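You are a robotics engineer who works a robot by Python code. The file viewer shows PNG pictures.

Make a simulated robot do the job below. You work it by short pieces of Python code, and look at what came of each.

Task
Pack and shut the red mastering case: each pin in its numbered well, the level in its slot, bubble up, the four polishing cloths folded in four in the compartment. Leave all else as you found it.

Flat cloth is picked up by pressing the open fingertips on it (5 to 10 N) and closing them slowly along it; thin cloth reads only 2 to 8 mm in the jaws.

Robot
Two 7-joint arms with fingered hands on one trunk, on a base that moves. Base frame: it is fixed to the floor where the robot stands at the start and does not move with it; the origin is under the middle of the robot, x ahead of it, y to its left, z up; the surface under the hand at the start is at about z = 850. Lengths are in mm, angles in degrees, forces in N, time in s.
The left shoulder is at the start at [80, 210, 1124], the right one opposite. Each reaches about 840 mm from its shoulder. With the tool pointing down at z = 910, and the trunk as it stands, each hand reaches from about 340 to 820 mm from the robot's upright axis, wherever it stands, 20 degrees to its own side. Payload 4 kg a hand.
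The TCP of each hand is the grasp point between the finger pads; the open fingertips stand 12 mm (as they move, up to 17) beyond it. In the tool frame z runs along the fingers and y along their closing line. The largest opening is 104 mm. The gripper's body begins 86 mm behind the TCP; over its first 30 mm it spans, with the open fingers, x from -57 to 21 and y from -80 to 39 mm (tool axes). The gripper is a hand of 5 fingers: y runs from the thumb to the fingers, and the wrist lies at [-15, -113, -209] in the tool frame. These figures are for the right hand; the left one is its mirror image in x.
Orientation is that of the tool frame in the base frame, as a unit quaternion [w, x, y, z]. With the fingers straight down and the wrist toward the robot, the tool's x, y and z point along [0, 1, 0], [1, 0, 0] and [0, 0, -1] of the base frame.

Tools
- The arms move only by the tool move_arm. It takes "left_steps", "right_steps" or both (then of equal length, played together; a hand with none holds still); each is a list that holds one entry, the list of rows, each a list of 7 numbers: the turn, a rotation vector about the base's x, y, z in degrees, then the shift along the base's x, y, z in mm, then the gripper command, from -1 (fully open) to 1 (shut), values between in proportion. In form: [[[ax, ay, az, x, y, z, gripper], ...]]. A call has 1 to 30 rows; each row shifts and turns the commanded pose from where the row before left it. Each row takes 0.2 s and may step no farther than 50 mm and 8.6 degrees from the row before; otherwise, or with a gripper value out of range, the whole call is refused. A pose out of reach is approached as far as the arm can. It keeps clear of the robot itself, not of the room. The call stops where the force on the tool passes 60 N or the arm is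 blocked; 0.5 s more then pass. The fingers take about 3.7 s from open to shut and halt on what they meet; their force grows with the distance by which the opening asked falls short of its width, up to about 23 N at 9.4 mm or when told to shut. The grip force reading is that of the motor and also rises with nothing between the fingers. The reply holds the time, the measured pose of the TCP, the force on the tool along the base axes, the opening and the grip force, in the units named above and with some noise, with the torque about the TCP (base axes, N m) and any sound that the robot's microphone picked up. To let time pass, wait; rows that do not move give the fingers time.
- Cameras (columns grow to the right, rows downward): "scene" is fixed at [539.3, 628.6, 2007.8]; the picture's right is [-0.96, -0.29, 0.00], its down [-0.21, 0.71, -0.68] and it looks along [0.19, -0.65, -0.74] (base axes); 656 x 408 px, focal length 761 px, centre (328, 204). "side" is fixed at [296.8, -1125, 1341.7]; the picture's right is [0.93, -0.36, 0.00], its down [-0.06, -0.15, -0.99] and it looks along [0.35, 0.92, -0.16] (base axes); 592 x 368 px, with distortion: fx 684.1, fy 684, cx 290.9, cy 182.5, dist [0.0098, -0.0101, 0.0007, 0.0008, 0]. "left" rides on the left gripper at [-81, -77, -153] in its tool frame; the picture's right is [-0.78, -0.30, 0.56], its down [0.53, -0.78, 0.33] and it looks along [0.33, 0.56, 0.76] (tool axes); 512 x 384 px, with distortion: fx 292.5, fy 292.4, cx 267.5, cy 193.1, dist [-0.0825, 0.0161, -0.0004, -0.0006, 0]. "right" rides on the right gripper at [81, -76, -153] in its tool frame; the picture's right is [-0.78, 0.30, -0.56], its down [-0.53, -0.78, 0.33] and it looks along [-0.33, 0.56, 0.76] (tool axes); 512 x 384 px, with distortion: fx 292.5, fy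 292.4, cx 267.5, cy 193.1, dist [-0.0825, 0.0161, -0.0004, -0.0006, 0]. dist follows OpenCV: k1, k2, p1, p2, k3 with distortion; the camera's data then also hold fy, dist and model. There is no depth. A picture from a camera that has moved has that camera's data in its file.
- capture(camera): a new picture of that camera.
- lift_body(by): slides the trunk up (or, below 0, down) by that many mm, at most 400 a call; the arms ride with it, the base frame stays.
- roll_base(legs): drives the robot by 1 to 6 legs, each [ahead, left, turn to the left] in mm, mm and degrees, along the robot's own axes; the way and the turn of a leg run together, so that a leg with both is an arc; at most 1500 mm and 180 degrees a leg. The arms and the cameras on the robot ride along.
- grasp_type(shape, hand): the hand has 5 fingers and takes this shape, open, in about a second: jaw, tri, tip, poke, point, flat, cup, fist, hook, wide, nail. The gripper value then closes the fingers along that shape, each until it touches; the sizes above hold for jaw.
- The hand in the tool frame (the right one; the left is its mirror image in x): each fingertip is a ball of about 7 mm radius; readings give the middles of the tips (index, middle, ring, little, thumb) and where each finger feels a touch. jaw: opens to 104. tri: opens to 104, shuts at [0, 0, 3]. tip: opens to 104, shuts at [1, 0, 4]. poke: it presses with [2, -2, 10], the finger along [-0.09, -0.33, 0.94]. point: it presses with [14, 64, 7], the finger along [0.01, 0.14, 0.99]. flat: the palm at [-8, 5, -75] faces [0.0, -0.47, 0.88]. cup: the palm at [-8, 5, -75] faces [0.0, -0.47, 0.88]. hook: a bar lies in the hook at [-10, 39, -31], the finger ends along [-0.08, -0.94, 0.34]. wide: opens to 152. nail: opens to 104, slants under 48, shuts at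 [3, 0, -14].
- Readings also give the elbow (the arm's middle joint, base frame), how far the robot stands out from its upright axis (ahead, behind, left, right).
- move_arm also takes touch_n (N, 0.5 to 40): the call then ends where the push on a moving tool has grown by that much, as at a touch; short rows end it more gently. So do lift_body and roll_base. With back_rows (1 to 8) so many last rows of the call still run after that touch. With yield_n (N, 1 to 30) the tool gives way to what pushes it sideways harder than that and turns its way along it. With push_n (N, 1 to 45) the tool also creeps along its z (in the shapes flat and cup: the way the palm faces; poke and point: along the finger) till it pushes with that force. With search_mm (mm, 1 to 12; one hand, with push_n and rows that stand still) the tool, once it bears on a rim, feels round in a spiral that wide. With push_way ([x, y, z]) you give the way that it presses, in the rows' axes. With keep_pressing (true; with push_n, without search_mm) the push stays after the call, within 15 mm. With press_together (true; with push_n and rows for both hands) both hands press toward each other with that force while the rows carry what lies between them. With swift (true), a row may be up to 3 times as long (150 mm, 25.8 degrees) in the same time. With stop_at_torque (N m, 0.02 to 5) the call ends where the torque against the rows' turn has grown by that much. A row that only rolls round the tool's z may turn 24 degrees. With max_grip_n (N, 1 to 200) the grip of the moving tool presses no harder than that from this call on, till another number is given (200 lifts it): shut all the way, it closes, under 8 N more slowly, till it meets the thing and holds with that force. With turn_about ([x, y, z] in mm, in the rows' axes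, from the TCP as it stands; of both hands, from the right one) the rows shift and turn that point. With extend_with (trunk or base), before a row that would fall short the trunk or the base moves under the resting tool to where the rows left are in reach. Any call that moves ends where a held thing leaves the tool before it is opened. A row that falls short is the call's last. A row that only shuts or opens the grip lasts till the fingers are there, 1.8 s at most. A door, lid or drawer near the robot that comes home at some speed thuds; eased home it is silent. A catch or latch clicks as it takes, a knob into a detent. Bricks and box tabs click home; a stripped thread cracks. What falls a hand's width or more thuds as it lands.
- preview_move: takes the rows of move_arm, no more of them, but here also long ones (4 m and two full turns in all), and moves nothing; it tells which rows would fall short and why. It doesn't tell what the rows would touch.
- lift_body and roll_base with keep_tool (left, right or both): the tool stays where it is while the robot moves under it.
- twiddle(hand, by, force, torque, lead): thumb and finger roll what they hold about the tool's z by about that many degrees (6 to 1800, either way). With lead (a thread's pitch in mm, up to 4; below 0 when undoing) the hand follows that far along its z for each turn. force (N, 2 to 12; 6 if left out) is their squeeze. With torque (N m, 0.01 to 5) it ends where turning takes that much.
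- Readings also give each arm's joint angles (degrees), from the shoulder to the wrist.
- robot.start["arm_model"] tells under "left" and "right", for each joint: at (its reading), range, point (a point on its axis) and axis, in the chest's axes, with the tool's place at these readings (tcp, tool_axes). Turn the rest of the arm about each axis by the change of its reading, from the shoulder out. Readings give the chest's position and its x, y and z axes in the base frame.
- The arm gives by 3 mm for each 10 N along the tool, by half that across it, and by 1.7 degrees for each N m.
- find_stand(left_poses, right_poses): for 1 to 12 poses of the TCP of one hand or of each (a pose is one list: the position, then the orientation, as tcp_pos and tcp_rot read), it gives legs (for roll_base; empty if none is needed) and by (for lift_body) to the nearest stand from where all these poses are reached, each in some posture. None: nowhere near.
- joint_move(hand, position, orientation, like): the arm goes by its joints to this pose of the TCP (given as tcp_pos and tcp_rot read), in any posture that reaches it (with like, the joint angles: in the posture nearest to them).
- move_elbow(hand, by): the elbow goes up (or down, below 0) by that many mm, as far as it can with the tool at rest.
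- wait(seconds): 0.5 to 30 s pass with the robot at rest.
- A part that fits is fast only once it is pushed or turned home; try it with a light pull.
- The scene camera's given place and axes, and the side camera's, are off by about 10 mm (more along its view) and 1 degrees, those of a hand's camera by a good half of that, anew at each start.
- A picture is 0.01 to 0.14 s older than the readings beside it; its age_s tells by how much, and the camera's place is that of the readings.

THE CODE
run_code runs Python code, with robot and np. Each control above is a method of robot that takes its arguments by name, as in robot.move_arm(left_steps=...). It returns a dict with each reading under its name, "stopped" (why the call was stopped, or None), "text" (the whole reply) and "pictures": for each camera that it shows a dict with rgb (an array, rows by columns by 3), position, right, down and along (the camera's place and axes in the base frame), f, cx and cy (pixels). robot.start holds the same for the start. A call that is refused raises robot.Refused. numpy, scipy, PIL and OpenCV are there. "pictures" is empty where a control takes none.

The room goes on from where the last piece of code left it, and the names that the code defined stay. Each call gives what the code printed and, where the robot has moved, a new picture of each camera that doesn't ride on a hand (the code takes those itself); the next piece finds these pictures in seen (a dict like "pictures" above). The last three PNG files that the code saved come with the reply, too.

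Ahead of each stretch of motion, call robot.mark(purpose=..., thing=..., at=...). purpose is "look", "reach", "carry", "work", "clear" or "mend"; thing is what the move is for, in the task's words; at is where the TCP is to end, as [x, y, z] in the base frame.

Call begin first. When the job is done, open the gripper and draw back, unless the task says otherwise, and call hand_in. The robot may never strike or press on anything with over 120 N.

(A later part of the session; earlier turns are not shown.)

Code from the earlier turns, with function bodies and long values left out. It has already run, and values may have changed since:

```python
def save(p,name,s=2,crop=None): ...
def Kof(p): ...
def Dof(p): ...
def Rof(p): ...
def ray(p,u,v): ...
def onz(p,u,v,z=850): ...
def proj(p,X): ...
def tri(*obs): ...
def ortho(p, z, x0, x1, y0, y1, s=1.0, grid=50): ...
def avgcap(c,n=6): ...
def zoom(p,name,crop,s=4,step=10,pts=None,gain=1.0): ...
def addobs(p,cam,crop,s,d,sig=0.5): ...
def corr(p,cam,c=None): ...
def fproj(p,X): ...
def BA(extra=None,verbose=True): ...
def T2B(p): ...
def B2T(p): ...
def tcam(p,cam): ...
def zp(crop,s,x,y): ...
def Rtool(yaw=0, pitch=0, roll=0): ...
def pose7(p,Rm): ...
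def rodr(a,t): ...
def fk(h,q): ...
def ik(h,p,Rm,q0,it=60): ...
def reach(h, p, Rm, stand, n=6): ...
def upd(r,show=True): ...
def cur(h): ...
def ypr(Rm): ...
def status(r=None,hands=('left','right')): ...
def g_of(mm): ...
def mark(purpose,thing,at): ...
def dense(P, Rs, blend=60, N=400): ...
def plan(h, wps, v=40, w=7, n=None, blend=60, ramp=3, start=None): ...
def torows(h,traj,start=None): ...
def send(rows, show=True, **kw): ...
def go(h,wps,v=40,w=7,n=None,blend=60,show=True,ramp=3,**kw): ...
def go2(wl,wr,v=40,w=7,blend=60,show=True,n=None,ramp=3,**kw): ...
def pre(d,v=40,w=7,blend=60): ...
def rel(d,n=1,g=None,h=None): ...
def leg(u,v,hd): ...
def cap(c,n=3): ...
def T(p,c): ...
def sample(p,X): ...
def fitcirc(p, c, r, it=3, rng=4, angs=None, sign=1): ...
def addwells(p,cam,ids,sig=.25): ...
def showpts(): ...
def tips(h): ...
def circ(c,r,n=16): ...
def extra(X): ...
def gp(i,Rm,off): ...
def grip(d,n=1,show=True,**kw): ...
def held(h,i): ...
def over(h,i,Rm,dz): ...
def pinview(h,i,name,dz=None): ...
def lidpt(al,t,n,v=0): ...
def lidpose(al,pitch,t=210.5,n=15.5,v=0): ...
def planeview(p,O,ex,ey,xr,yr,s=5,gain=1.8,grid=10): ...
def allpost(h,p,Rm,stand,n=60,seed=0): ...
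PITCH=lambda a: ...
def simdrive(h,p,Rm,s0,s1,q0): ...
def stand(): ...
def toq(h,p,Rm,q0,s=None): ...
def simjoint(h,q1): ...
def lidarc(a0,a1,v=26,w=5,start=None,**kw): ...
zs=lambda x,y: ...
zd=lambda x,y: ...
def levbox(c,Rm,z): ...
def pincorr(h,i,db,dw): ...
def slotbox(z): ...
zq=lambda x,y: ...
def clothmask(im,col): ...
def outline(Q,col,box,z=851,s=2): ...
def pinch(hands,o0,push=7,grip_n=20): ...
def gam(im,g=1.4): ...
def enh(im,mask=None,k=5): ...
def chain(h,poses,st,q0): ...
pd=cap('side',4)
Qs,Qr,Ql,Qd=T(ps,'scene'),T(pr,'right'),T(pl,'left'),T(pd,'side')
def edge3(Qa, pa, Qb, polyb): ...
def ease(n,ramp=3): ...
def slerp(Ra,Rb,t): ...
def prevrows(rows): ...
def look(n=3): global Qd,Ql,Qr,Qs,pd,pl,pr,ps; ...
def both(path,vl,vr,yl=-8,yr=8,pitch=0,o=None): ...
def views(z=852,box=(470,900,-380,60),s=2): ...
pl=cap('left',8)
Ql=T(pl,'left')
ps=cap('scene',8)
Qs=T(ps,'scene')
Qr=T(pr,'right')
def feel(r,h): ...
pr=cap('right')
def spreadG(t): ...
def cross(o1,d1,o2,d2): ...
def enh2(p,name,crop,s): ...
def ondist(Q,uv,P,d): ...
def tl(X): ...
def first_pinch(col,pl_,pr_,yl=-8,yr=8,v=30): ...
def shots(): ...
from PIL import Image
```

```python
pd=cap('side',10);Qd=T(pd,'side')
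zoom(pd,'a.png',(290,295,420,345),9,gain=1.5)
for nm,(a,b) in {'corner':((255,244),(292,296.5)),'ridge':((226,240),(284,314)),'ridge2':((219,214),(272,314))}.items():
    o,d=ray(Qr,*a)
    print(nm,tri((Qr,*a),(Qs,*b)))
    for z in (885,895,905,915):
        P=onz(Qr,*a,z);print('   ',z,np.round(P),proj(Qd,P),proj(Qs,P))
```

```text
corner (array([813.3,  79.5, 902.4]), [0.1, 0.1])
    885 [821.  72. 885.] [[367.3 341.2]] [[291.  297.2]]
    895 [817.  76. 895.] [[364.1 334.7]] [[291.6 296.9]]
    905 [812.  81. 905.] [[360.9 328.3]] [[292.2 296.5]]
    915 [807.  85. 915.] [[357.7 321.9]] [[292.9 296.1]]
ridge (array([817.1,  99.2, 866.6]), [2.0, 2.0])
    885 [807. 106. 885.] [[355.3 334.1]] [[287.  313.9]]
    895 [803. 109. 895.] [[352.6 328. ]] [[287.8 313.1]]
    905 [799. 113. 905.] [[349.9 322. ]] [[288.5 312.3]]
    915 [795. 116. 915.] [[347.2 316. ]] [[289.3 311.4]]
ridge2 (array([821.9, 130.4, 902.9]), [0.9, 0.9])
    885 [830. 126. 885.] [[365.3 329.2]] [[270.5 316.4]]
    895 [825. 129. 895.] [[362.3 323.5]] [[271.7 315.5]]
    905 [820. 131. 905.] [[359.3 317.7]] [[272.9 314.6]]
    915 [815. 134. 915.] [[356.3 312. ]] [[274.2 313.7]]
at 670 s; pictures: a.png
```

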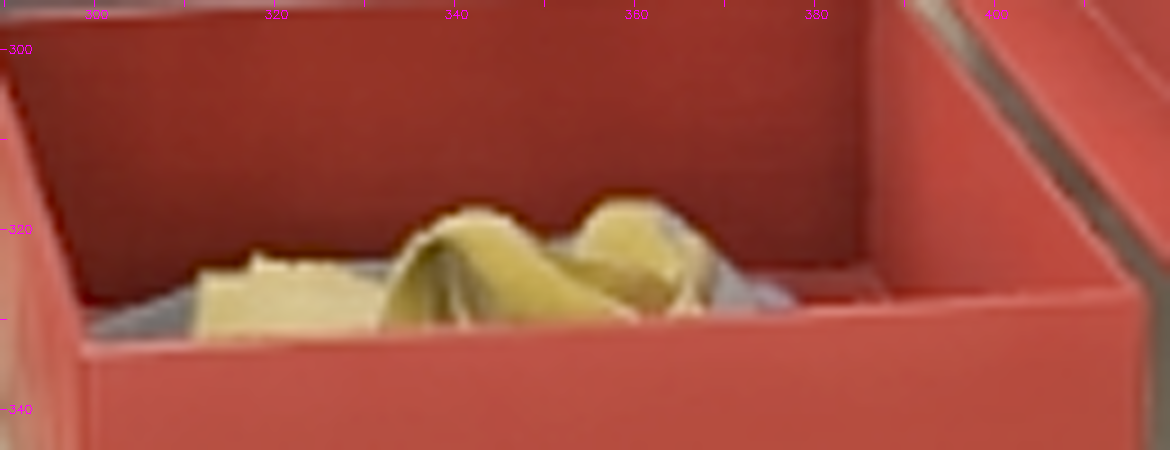

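```python
for a in [(232,260),(225,264),(218,268),(236,256),(228,255)]:
    print(a,tri((Qr,*a),(Qd,342,318)))
print(tri((Qr,220,222),(Qd,360,317)))
print(tips('right'))
print(stand())
st=stand()
q=chain('right',[((783,108,904),Rtool(0,0,0)),((783,112,1120),Rtool(0,0,0)),((640,250,1150),Rtool(0,0,0)),((640,480,1150),Rtool(0,0,0)),((640,520,1150),Rtool(0,0,20))],st,[61,76,-70,71,66,-68,5])
q=chain('left',[((640,760,985),Rtool(0,0,-45)),((640,620,975),Rtool(0,0,-65)),((640,540,975),Rtool(0,0,-65)),((640,600,1100),Rtool(0,0,-40)),((640,600,1190),Rtool(0,0,0))],st,[76,64,-80,106,68,-66,22])
print(robot.start['arm_model']['left'].keys() if isinstance(robot.start['arm_model']['left'],dict) else '')
print([j['range'] for j in robot.start['arm_model']['left']['joints']] if 'joints' in robot.start['arm_model']['left'] else robot.start['arm_model']['left'])
```

```text
(232, 260) (array([781.5, 102.6, 916.4]), [1.7, 1.7])
(225, 264) (array([779. , 106.2, 914. ]), [5.1, 5.1])
(218, 268) (array([776.4, 109.8, 911.8]), [8.4, 8.4])
(236, 256) (array([783.7, 101.3, 917.8]), [0.9, 0.9])
(228, 255) (array([783.5, 108. , 914.7]), [0.7, 0.7])
(array([816.4, 126.5, 906.4]), [4.0, 4.0])
[[ 793.7  125.7 1015.7]
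 [ 794.2  108.9 1015.5]
 [ 794.8   92.2 1019.7]
 [ 796.    76.9 1031.8]
 [ 734.4  120.5 1017.4]]
(np.float64(163.83597152614195), np.float64(535.3860891301578), 0.0, np.float64(1230.3))
    r [783 108 904] [ 0. -0.  0.] err 0.0 q [ 58.  65. -74.  59.  63. -53.  -3.] elb [ 369.   87. 1102.]
    r [ 783  112 1120] [ 0. -0.  0.] err 0.0 q [ 56.  88. -63.  61.  73. -75.   2.] elb [ 394.   69. 1211.]
    r [ 640  250 1150] [ 0. -0.  0.] err 0.0 q [ 67.  89. -60. 107.  75. -90.  36.] elb [ 343.   44. 1216.]
    r [ 640  480 1150] [ 0. -0.  0.] err 0.2 q [ 27. 101. -71. 103.  69. -97.  73.] elb [ 495.  176. 1283.]
    r [ 640  520 1150] [ 0. -0. 20.] err 0.0 q [ 31.  92. -66. 107.  67. -85.  80.] elb [ 489.  157. 1232.]
    l [640 760 985] [  0.  -0. -45.] err 0.0 q [ 84.  49. -79. 101.  84. -60.  19.] elb [ 245.  971. 1030.]
    l [640 620 975] [  0.  -0. -65.] err 0.0 q [ 80.  31. -88. 102.  80. -47.  23.] elb [248. 900. 972.]
    l [640 540 975] [  0.  -0. -65.] err 0.0 q [ 67.  28. -88. 104.  62. -39.  39.] elb [278. 881. 964.]
    l [ 640  600 1100] [  0.  -0. -40.] err 0.2 q [ 49.  61. -64. 115.  60. -73.  65.] elb [ 395.  953. 1076.]
    l [ 640  600 1190] [ 0. -0.  0.] err 0.2 q [  25.  101.  -62.  100.   69. -104.   67.] elb [ 501.  889. 1278.]
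dict_keys(['at', 'range', 'point', 'axis', 'slides', 'tcp', 'tool_axes'])
{'at': [-30.26, 107.44, 38.8, 73.57, -64.04, -115.42, -33.38], 'range': [[-107.0, 107.0], [-66.0, 124.0], [-147.0, 147.0], [2.0, 147.0], [-164.0, 164.0], [-115.0, 115.0], [-172.0, 172.0]], 'point': [[76.4, 211.1, 70.1], [76.6, 211.0, 0.1], [150.7, 167.7, 27.4], [321.3, 53.7, 76.0], [338.8, 114.3, 151.1], [408.2, 215.6, 314.0], [450.6, 215.6, 258.3]], 'axis': [[-0.003, 0.0009, 1.0], [-0.5039, -0.8638, -0.0008], [-0.8232, 0.4805, -0.3025], [-0.5567, -0.578, 0.5967], [-0.3401, -0.4967, -0.7985], [0.4378, -0.8351, 0.333], [-0.6057, -0.0002, 0.7957]], 'slides': [False, False, False, False, False, False, False], 'tcp': [522.7, 200.7, 105.3], 'tool_axes': [[0.0001, 1.0, 0.0003], [1.0, -0.0001, 0.0049], [0.0049, 0.0003, -1.0]]}
at 670 s; pictures: none, as the robot has not moved
```

```python
mark('mend','yellow polishing cloth',(783,107,903))
r=go('right',[((783,108,950),Rtool(0,0,0),None),((783,107,903),Rtool(0,0,0),None)],v=30,show=False,blend=30)
if not r['stopped']:
    r=grip({'right':1.},2,max_grip_n=15)
    feel(r,'right')
shots()
```

```text
> right joints allow a turn about the tool's z of: [110.0, -50.0]
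t 674.3 base [162.4 538.4] 0.0 chest z 1230.4
  l [645.  788.  985.4] [ -8.1   0.  -14.9] F [-0.4 -0.3  1.6] gap 30.6 gf 0.0 elb [ 288. 1010. 1096.] q [76, 64, -80, 106, 68, -66, 22]
  r [782.4 107.3 903.7] [ 0.2 -0.   0.3] F [ 2. -1.  0.] gap 0.0 gf 14.9 elb [ 366.   85. 1100.] q [58, 65, -73, 60, 63, -54, -3]
  tips [[6.9, 1.0, 4.8], [-12.6, 0.7, 5.2], [-28.0, 0.1, 0.2], [-42.7, 2.6, -13.4], [-0.7, -9.6, 4.0]] touch None torque(tool) [ 0.3  0.1 -0.1] mean F [1.59, -1.38, 0.14]
at 674 s; pictures: scene, side, a.png, b.png
```

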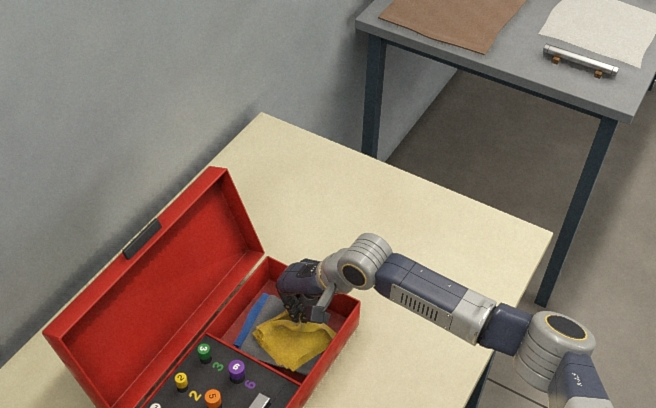

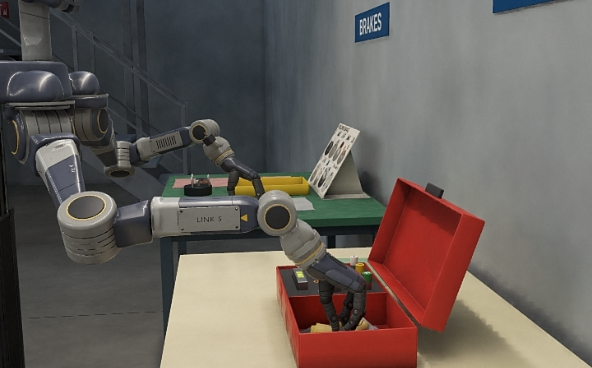

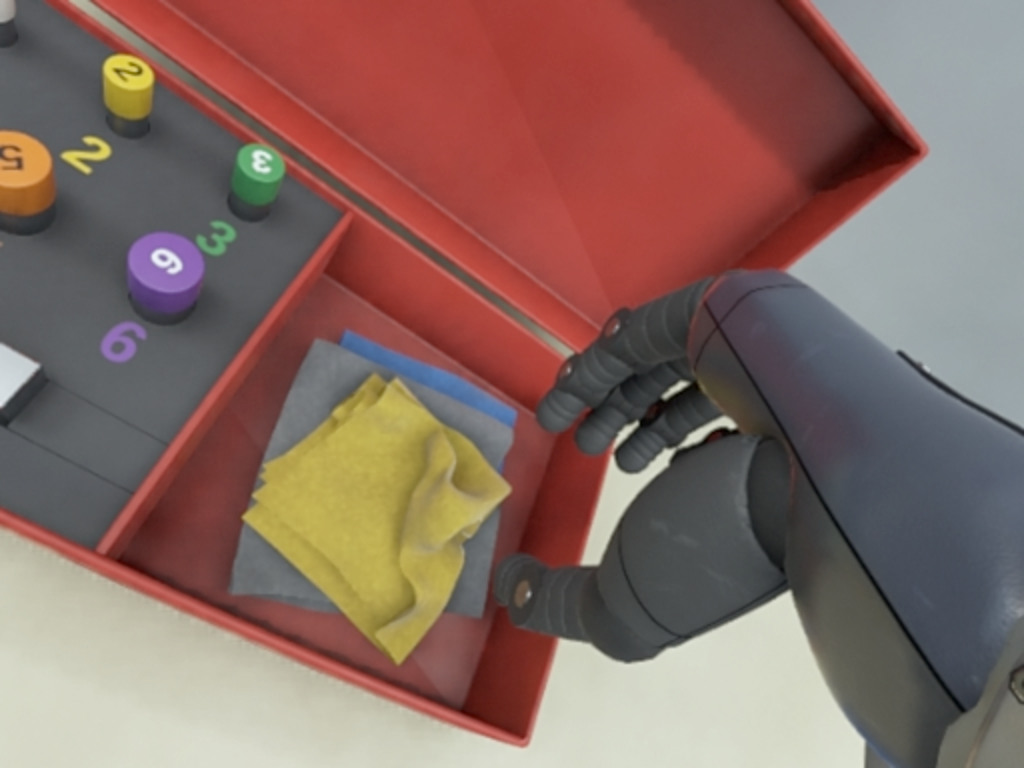

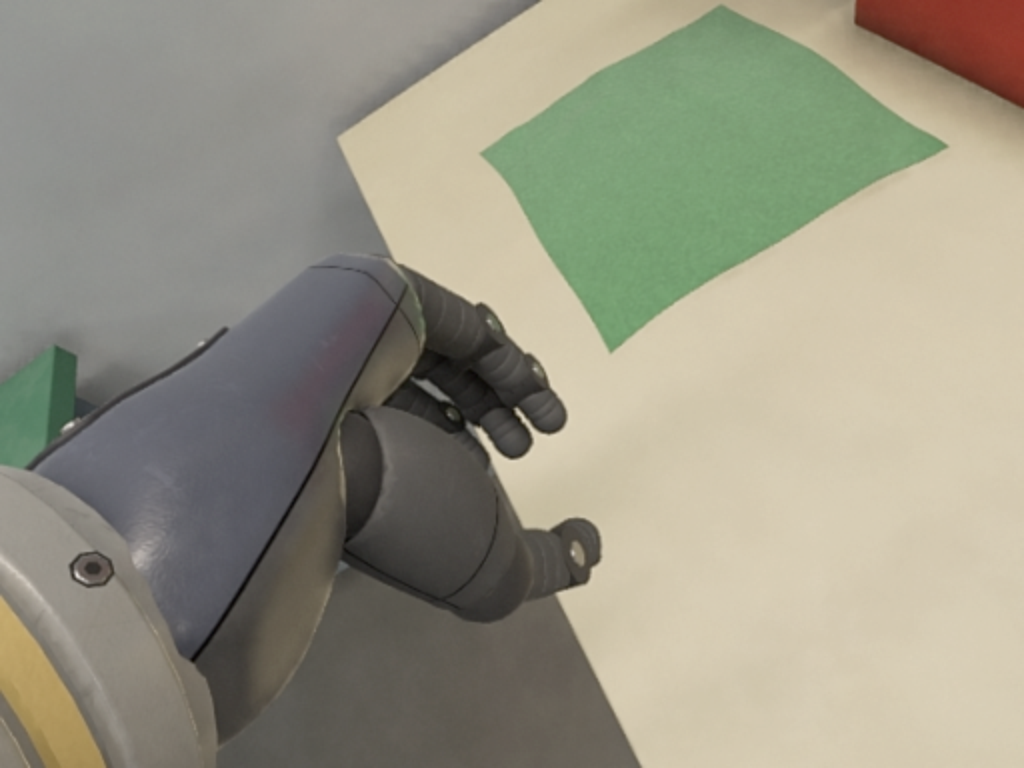

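```python
look(3)
zoom(pr,'a.png',(100,130,400,384),3,gain=1.5)
zoom(ps,'b.png',(225,255,365,385),6,gain=1.3)
zoom(pd,'c.png',(290,280,420,345),8,gain=1.5)
```

```text
at 678 s; pictures: a.png, b.png, c.png
```

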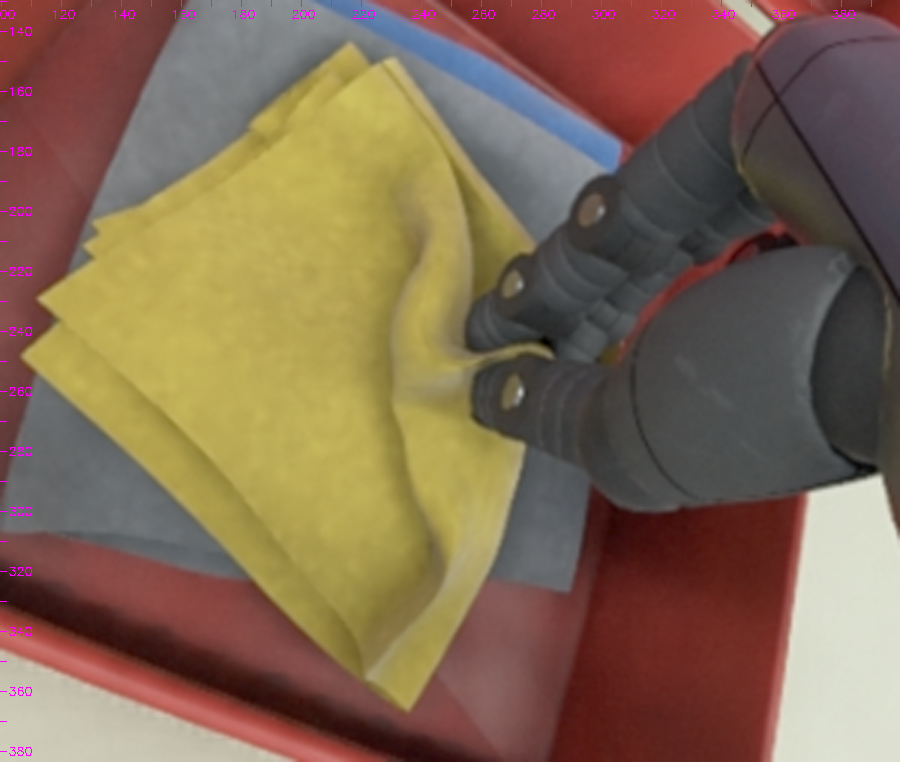

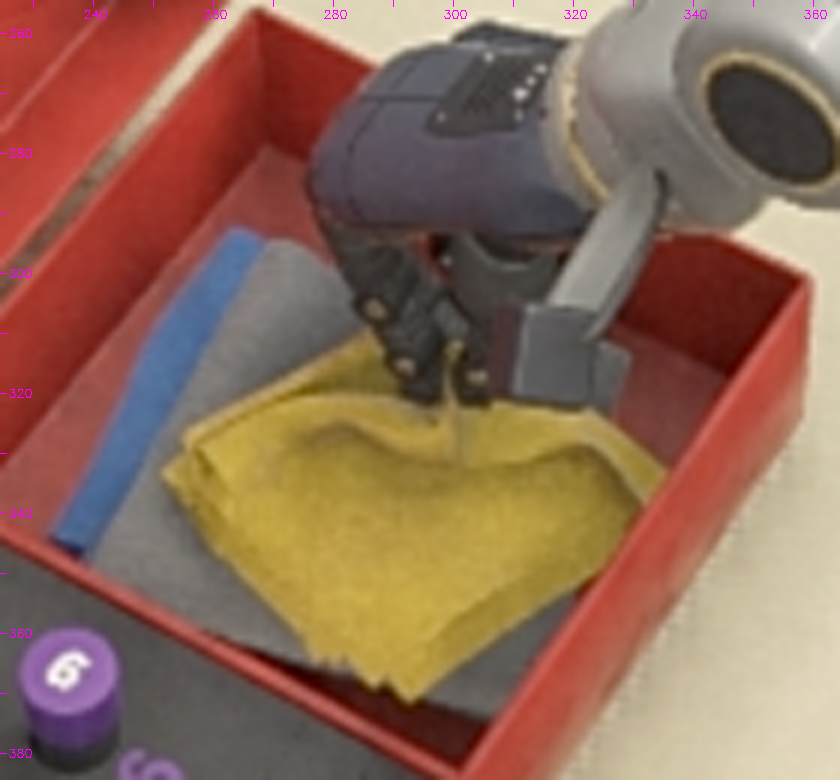

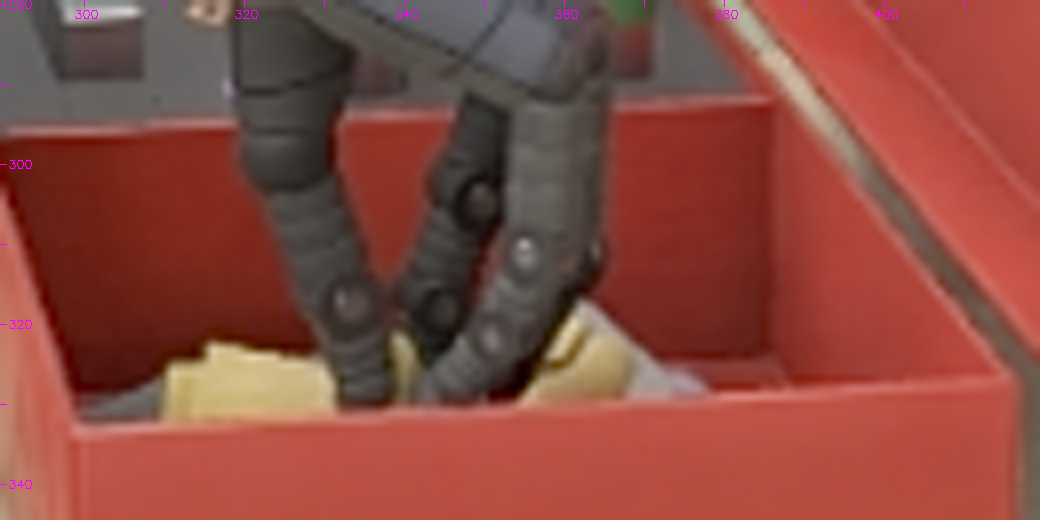

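```python
mark('mend','yellow polishing cloth',(640,470,1150))
wr=[((783,125,1000),Rtool(0,0,0),None),((770,130,1135),Rtool(0,0,0),None),((665,200,1150),Rtool(0,0,5),None),((640,470,1150),Rtool(0,0,15),None)]
wl=[((640,690,1000),Rtool(0,0,-60),44)]
pre({'left':wl,'right':wr},v=36,blend=70)
r=go2(wl,wr,v=36,blend=70)
look(3)
shots()
zoom(ps,'c.png',(200,255,400,408),5,gain=1.3)
```

```text
20 rows: every row is in reach
left fingertips at the last pose, as now bent (base frame): [[813.0, 496.0, 1004.0], [816.0, 504.0, 989.0], [819.0, 515.0, 976.0], [826.0, 532.0, 970.0], [771.0, 511.0, 999.0]]
right fingertips at the last pose, as now bent (base frame): [[741.0, 301.0, 1148.0], [738.0, 285.0, 1142.0], [730.0, 268.0, 1143.0], [728.0, 250.0, 1151.0], [728.0, 296.0, 1146.0]]
  > left joints allow a turn about the tool's z of: [160.0, -170.0]
  > right joints allow a turn about the tool's z of: [70.0, -170.0]
t 683.0 base [162.4 538.4] 0.0 chest z 1230.9
  l [ 640.4  690.8 1000.5] [  0.    0.  -59.8] F [ 1.1 -0.3  1.7] gap 42.8 gf 0.1 elb [245. 931. 994.] q [83, 39, -80, 103, 86, -57, 22]
  r [ 640.1  470.3 1149.8] [-0.4 -0.1 14.7] F [0.5 0.6 0.4] gap 0.0 gf 15.2 elb [ 468.  130. 1236.] q [37, 92, -65, 109, 69, -89, 74]
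at 683 s; pictures: scene, side, a.png, b.png, c.png
```

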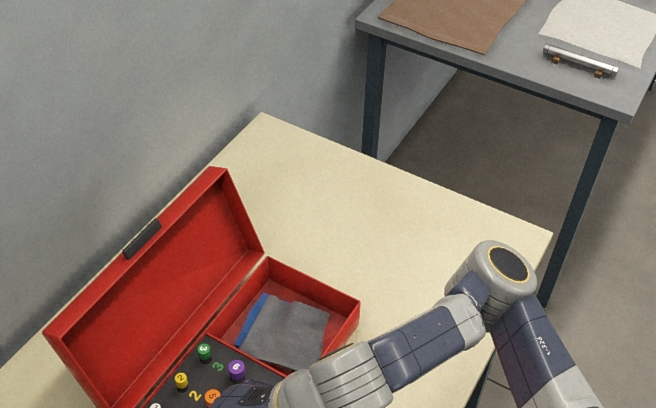

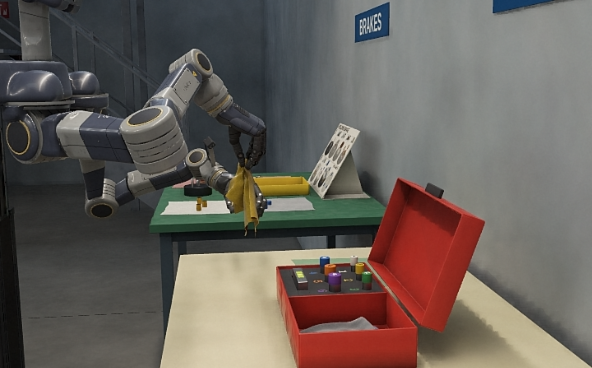

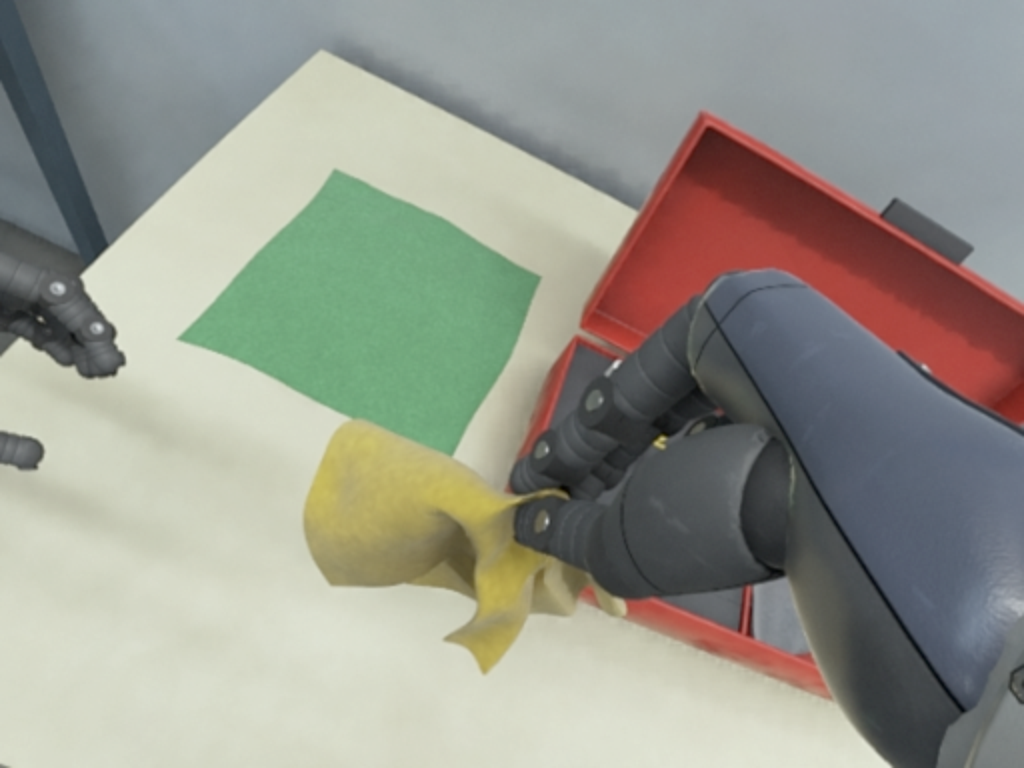

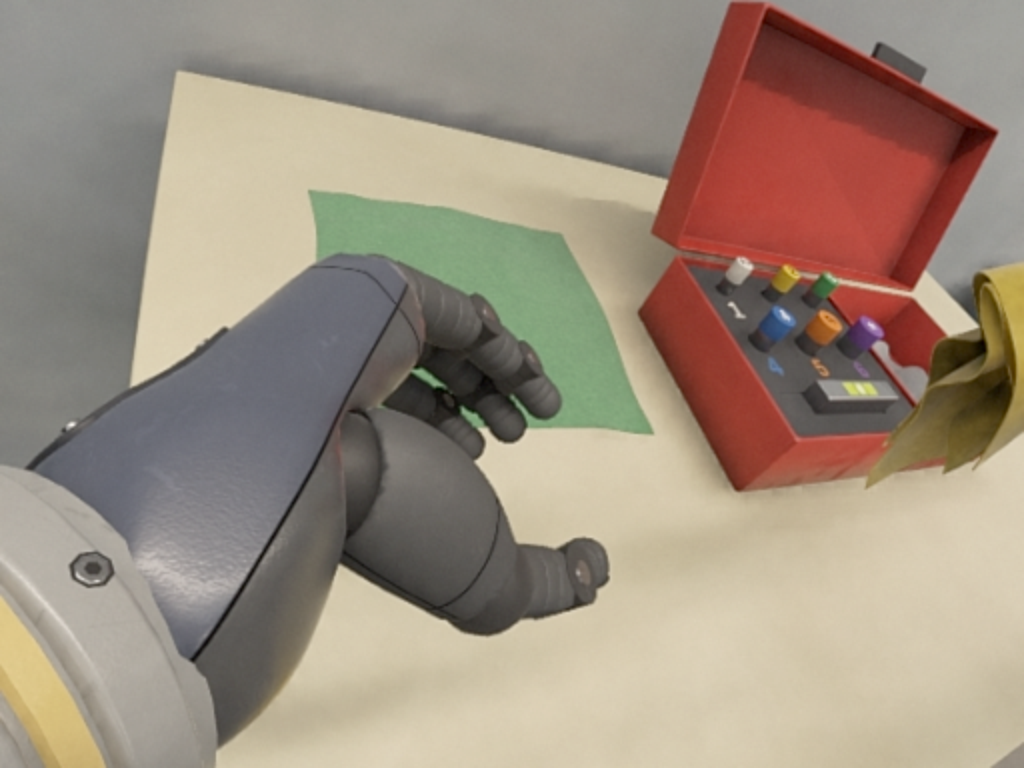

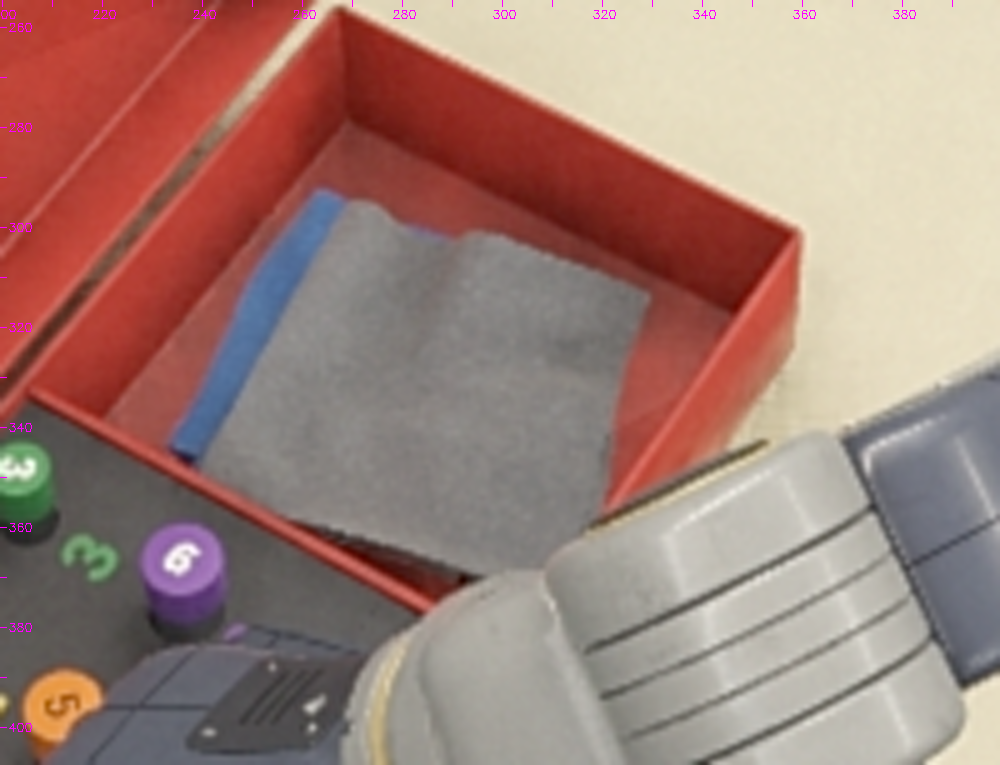

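```python
look(8)
zoom(pl,'a.png',(420,120,512,260),7,gain=1.6)
zoom(pd,'b.png',(210,150,290,250),9,gain=1.6)
zoom(pr,'c.png',(140,200,330,350),5,gain=1.2)
```

```text
at 688 s; pictures: a.png, b.png, c.png
```

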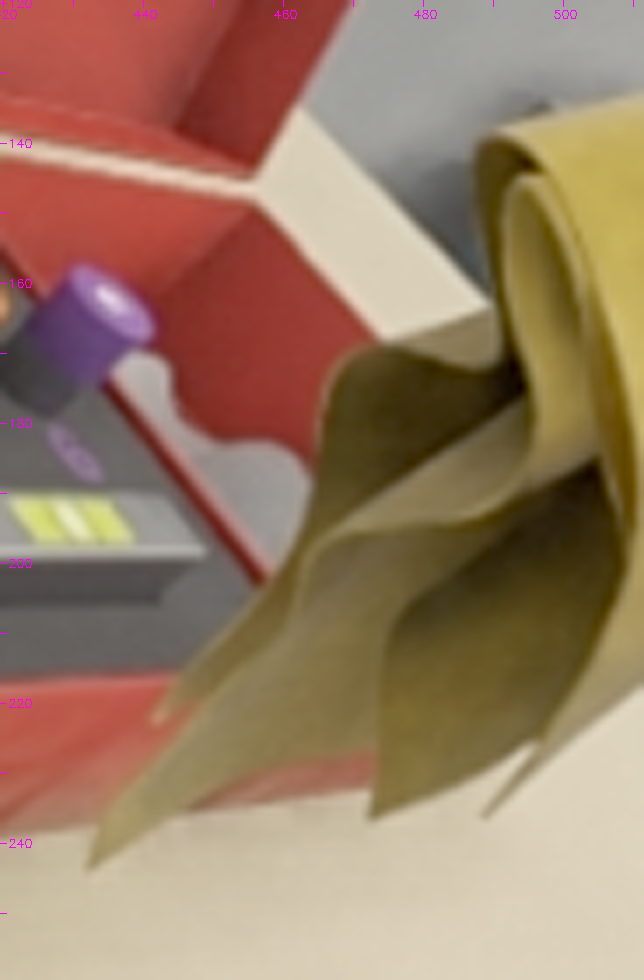

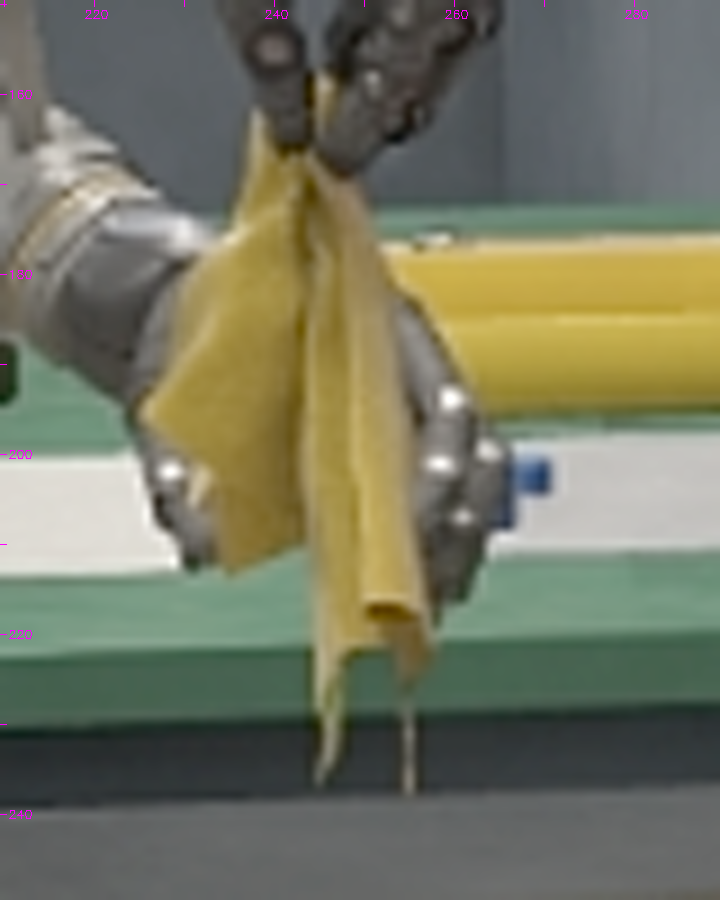

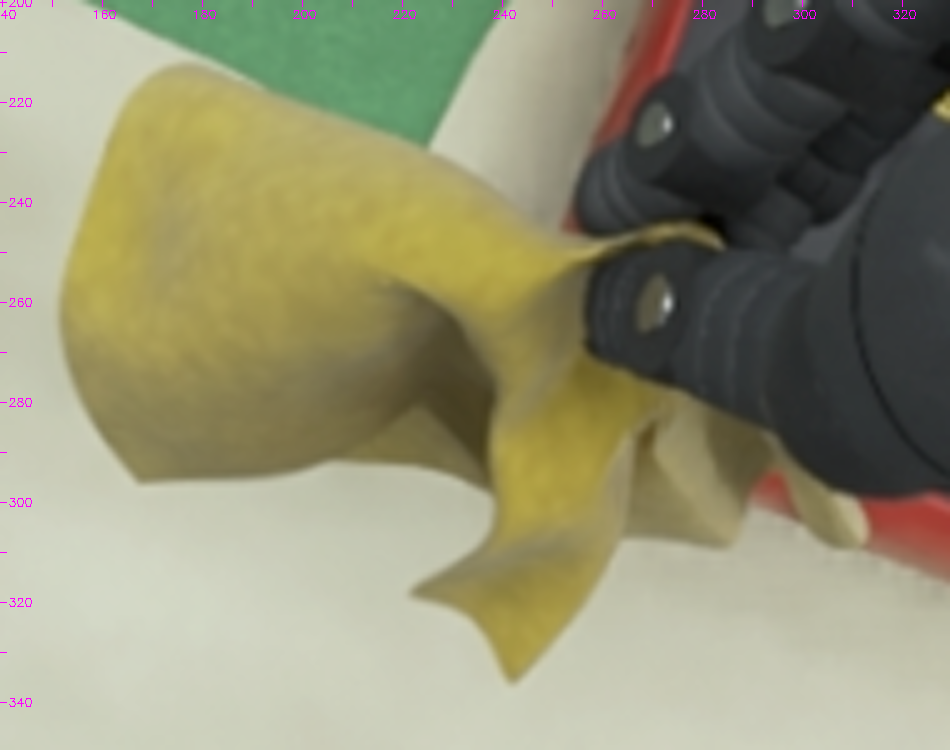

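```python
L=[(432,244),(441,223),(472.5,237),(488.5,237)];D=[(245,237),(255,238),(235,213.5),(231,206),(225,195)]
for a in L:
    for b in D:
        X,e=tri((Ql,*a),(Qd,*b))
        if e[0]<7: print(a,b,np.round(X),e,'d',round(np.linalg.norm(X-cur('right')[0])),'in right',np.round(proj(Qr,X)))
```

```text
(432, 244) (245, 237) [632. 486. 975.] [0.4, 0.4] d 176 in right [[206. 292.]]
(432, 244) (235, 213.5) [ 614.  557. 1015.] [0.7, 0.7] d 162 in right [[136. 274.]]
(432, 244) (231, 206) [ 607.  582. 1029.] [1.9, 1.9] d 168 in right [[106. 267.]]
(432, 244) (225, 195) [ 596.  620. 1050.] [4.0, 4.0] d 186 in right [[ 51. 254.]]
(441, 223) (255, 238) [653. 452. 980.] [0.1, 0.1] d 171 in right [[240. 285.]]
(472.5, 237) (245, 237) [629. 426. 989.] [1.8, 1.8] d 167 in right [[256. 314.]]
(472.5, 237) (235, 213.5) [ 612.  509. 1025.] [0.4, 0.4] d 134 in right [[183. 295.]]
(472.5, 237) (231, 206) [ 605.  538. 1037.] [0.9, 0.9] d 136 in right [[150. 287.]]
(472.5, 237) (225, 195) [ 594.  583. 1056.] [3.1, 3.1] d 154 in right [[ 91. 272.]]
(488.5, 237) (245, 237) [626. 401. 994.] [3.9, 3.9] d 171 in right [[277. 324.]]
(488.5, 237) (235, 213.5) [ 610.  489. 1028.] [2.1, 2.1] d 127 in right [[202. 305.]]
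(488.5, 237) (231, 206) [ 603.  520. 1040.] [0.6, 0.6] d 126 in right [[168. 297.]]
(488.5, 237) (225, 195) [ 593.  568. 1058.] [1.8, 1.8] d 142 in right [[108. 281.]]
at 688 s; pictures: none, as the robot has not moved
```

```python
def onu(Q,a,b,u):
    o,d=ray(Q,a,b);return o+d*(u-o[0])/d[0]
for a in [(432,244),(436,235),(447,222),(460,211),(447,235),(458,228),(472,226)]:
    print(a,[ (np.round(onu(Ql,*a,u)),np.round(proj(Qd,onu(Ql,*a,u))[0])) for u in (630,638)])
print('C2 flap')
for a in [(441,223),(450,210),(461,198)]:
    print(a,[ (np.round(onu(Ql,*a,u)),np.round(proj(Qd,onu(Ql,*a,u))[0])) for u in (652,)])
pre({'left':[((635,560,1003),Rtool(0,0,-75),34),((635,490,992),Rtool(0,0,-75),34)]},v=25)
```

```text
(432, 244) [(array([630., 494., 979.]), array([244., 234.])), (array([638., 461., 960.]), array([248., 246.]))]
(436, 235) [(array([630., 513., 999.]), array([243., 224.])), (array([638., 482., 983.]), array([247., 234.]))]
(447, 222) [(array([ 630.,  527., 1022.]), array([243., 213.])), (array([ 638.,  498., 1008.]), array([247., 221.]))]
(460, 211) [(array([ 630.,  530., 1039.]), array([242., 205.])), (array([ 638.,  501., 1027.]), array([247., 213.]))]
(447, 235) [(array([630., 489., 996.]), array([244., 228.])), (array([638., 455., 979.]), array([248., 238.]))]
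(458, 228) [(array([ 630.,  487., 1009.]), array([243., 222.])), (array([638., 453., 993.]), array([248., 232.]))]
(472, 226) [(array([ 630.,  459., 1010.]), array([244., 225.])), (array([638., 422., 994.]), array([249., 235.]))]
C2 flap
(441, 223) [(array([652., 457., 983.]), array([254., 236.]))]
(450, 210) [(array([ 652.,  476., 1008.]), array([253., 223.]))]
(461, 198) [(array([ 652.,  485., 1029.]), array([253., 213.]))]
11 rows: every row is in reach
left fingertips at the last pose, as now bent (base frame): [[765.0, 302.0, 997.0], [766.0, 306.0, 980.0], [768.0, 314.0, 965.0], [774.0, 328.0, 953.0], [708.0, 319.0, 990.0]]
at 691 s; pictures: scene, side
```

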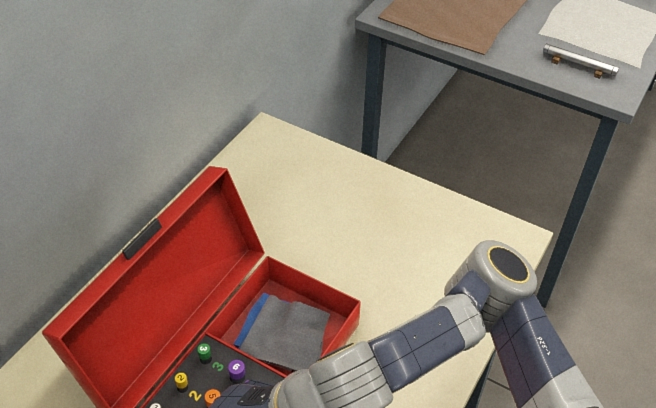

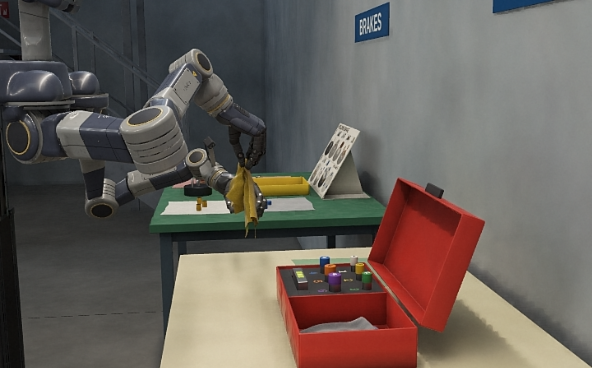

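```python
mark('mend','yellow polishing cloth',(634,486,992))
Ql0=Ql
r=go('left',[((634,555,998),Rtool(0,0,-78),34)],v=36)
look(5)
zoom(pl,'a.png',(240,160,460,330),5,gain=1.6)
zoom(pd,'b.png',(210,150,290,250),9,gain=1.6)
print(proj(Ql,np.array([[632,486,975],[653,452,980],[612,509,1025],[634,486,992.]])))
```

```text
> left joints allow a turn about the tool's z of: [170.0, -170.0]
t 692.7 base [162.4 538.4] 0.0 chest z 1230.0
  l [633.7 554.4 997.8] [  0.   -0.2 -78. ] F [1.7 0.3 0.3] gap 35.9 gf 0.0 elb [242. 849. 948.] q [79, 20, -90, 103, 81, -42, 23]
  r [ 640.3  469.8 1149.9] [-0.4 -0.1 14.7] F [0.6 0.6 0.5] gap 0.0 gf 14.6 elb [ 469.  130. 1235.] q [37, 93, -64, 109, 69, -89, 74]
[[312.7 261.6]
 [329.5 241. ]
 [356.2 251.3]
 [326.5 249.6]]
at 693 s; pictures: scene, side, a.png, b.png
```

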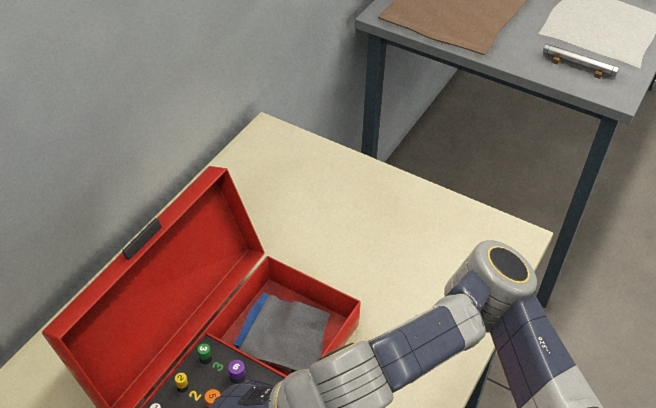

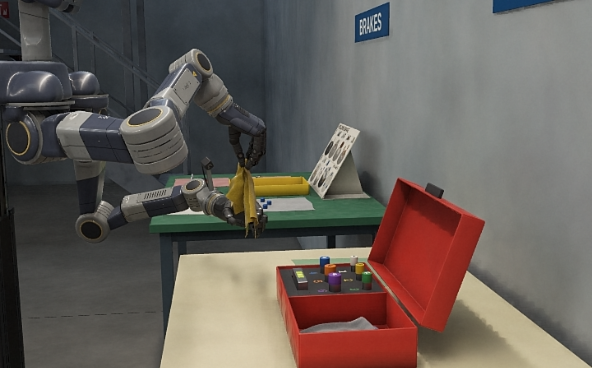

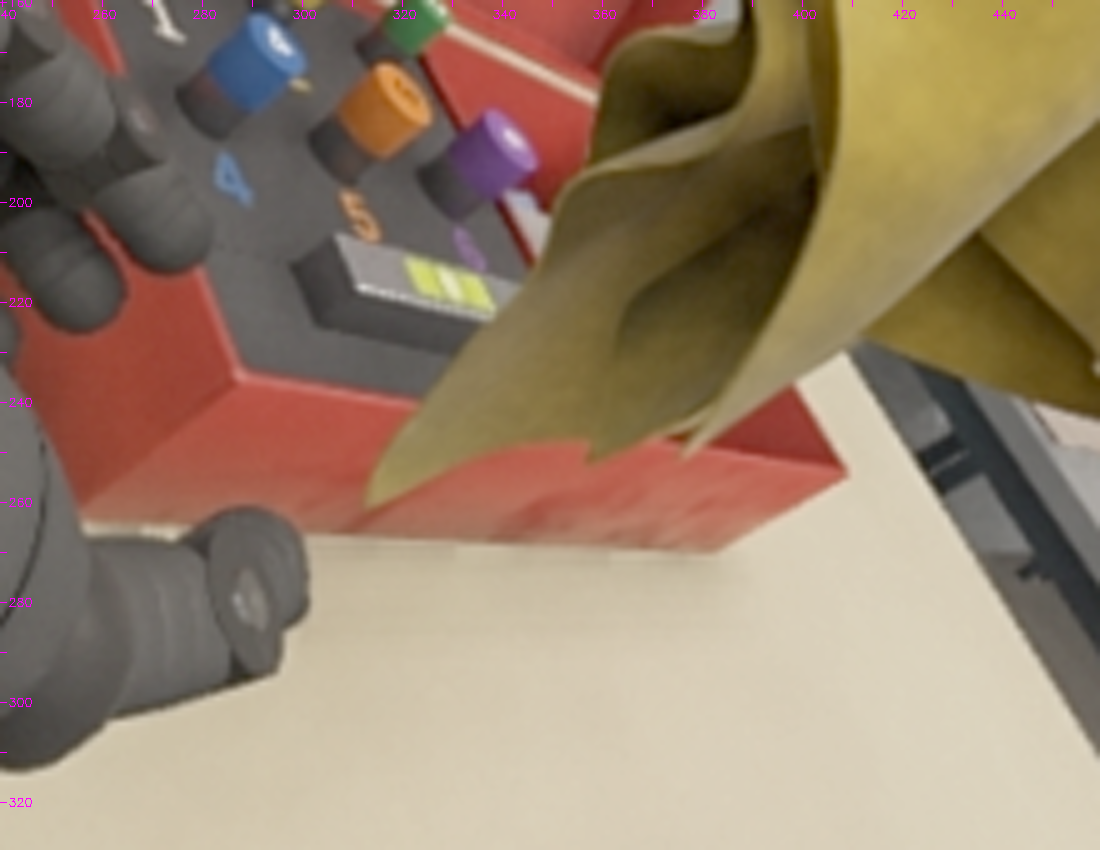

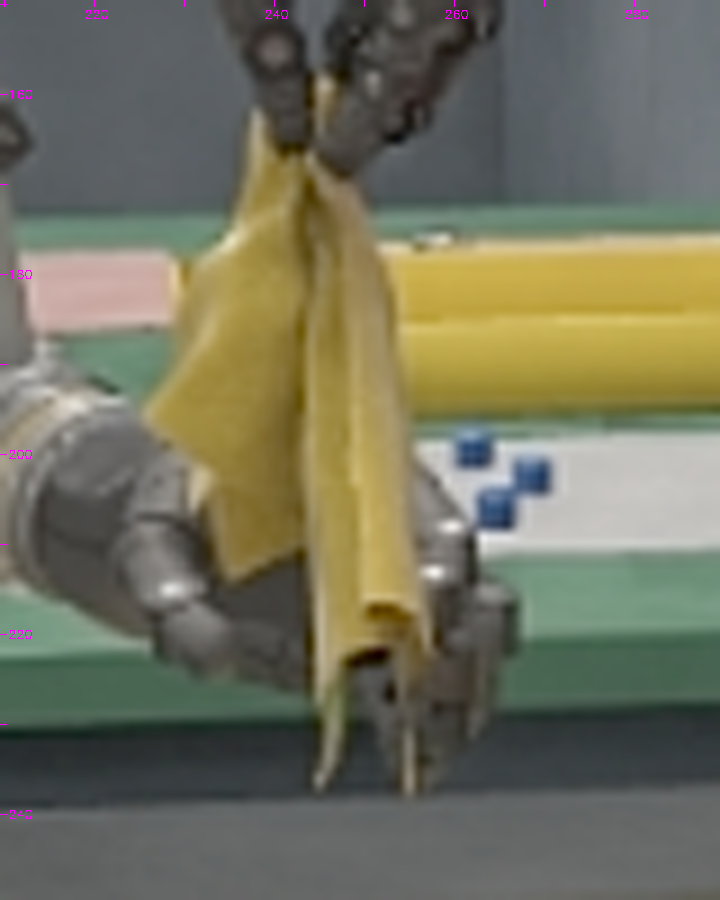

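```python
r=go('left',[((634,490,995),Rtool(0,0,-78),34)],v=28,show=False)
r=grip({'left':1.},2,max_grip_n=15)
feel(r,'left')
look(3)
zoom(pl,'a.png',(200,140,420,310),5,gain=1.6)
zoom(pd,'b.png',(210,150,290,250),9,gain=1.6)
```

```text
> left joints allow a turn about the tool's z of: [0.0, -160.0]
t 700.9 base [162.4 538.4] 0.0 chest z 1230.0
  l [633.9 490.4 995.3] [  0.   -0.2 -78. ] F [ 1.6 -0.6  0.2] gap 0.0 gf 15.0 elb [261. 831. 943.] q [64, 17, -86, 102, 68, -34, 32]
  r [ 640.1  469.6 1149.8] [-0.4 -0.1 14.7] F [0.7 0.7 0.4] gap 0.0 gf 15.3 elb [ 469.  130. 1235.] q [37, 93, -64, 109, 69, -89, 74]
  tips [[-11.1, 1.6, 3.8], [11.9, -1.4, 4.1], [28.6, -0.2, -0.4], [40.8, 2.1, -12.0], [0.0, -7.2, 3.5]] touch None torque(tool) [-0.1  0.   0.3] mean F [1.46, -1.1, 0.39]
at 701 s; pictures: scene, side, a.png, b.png
```

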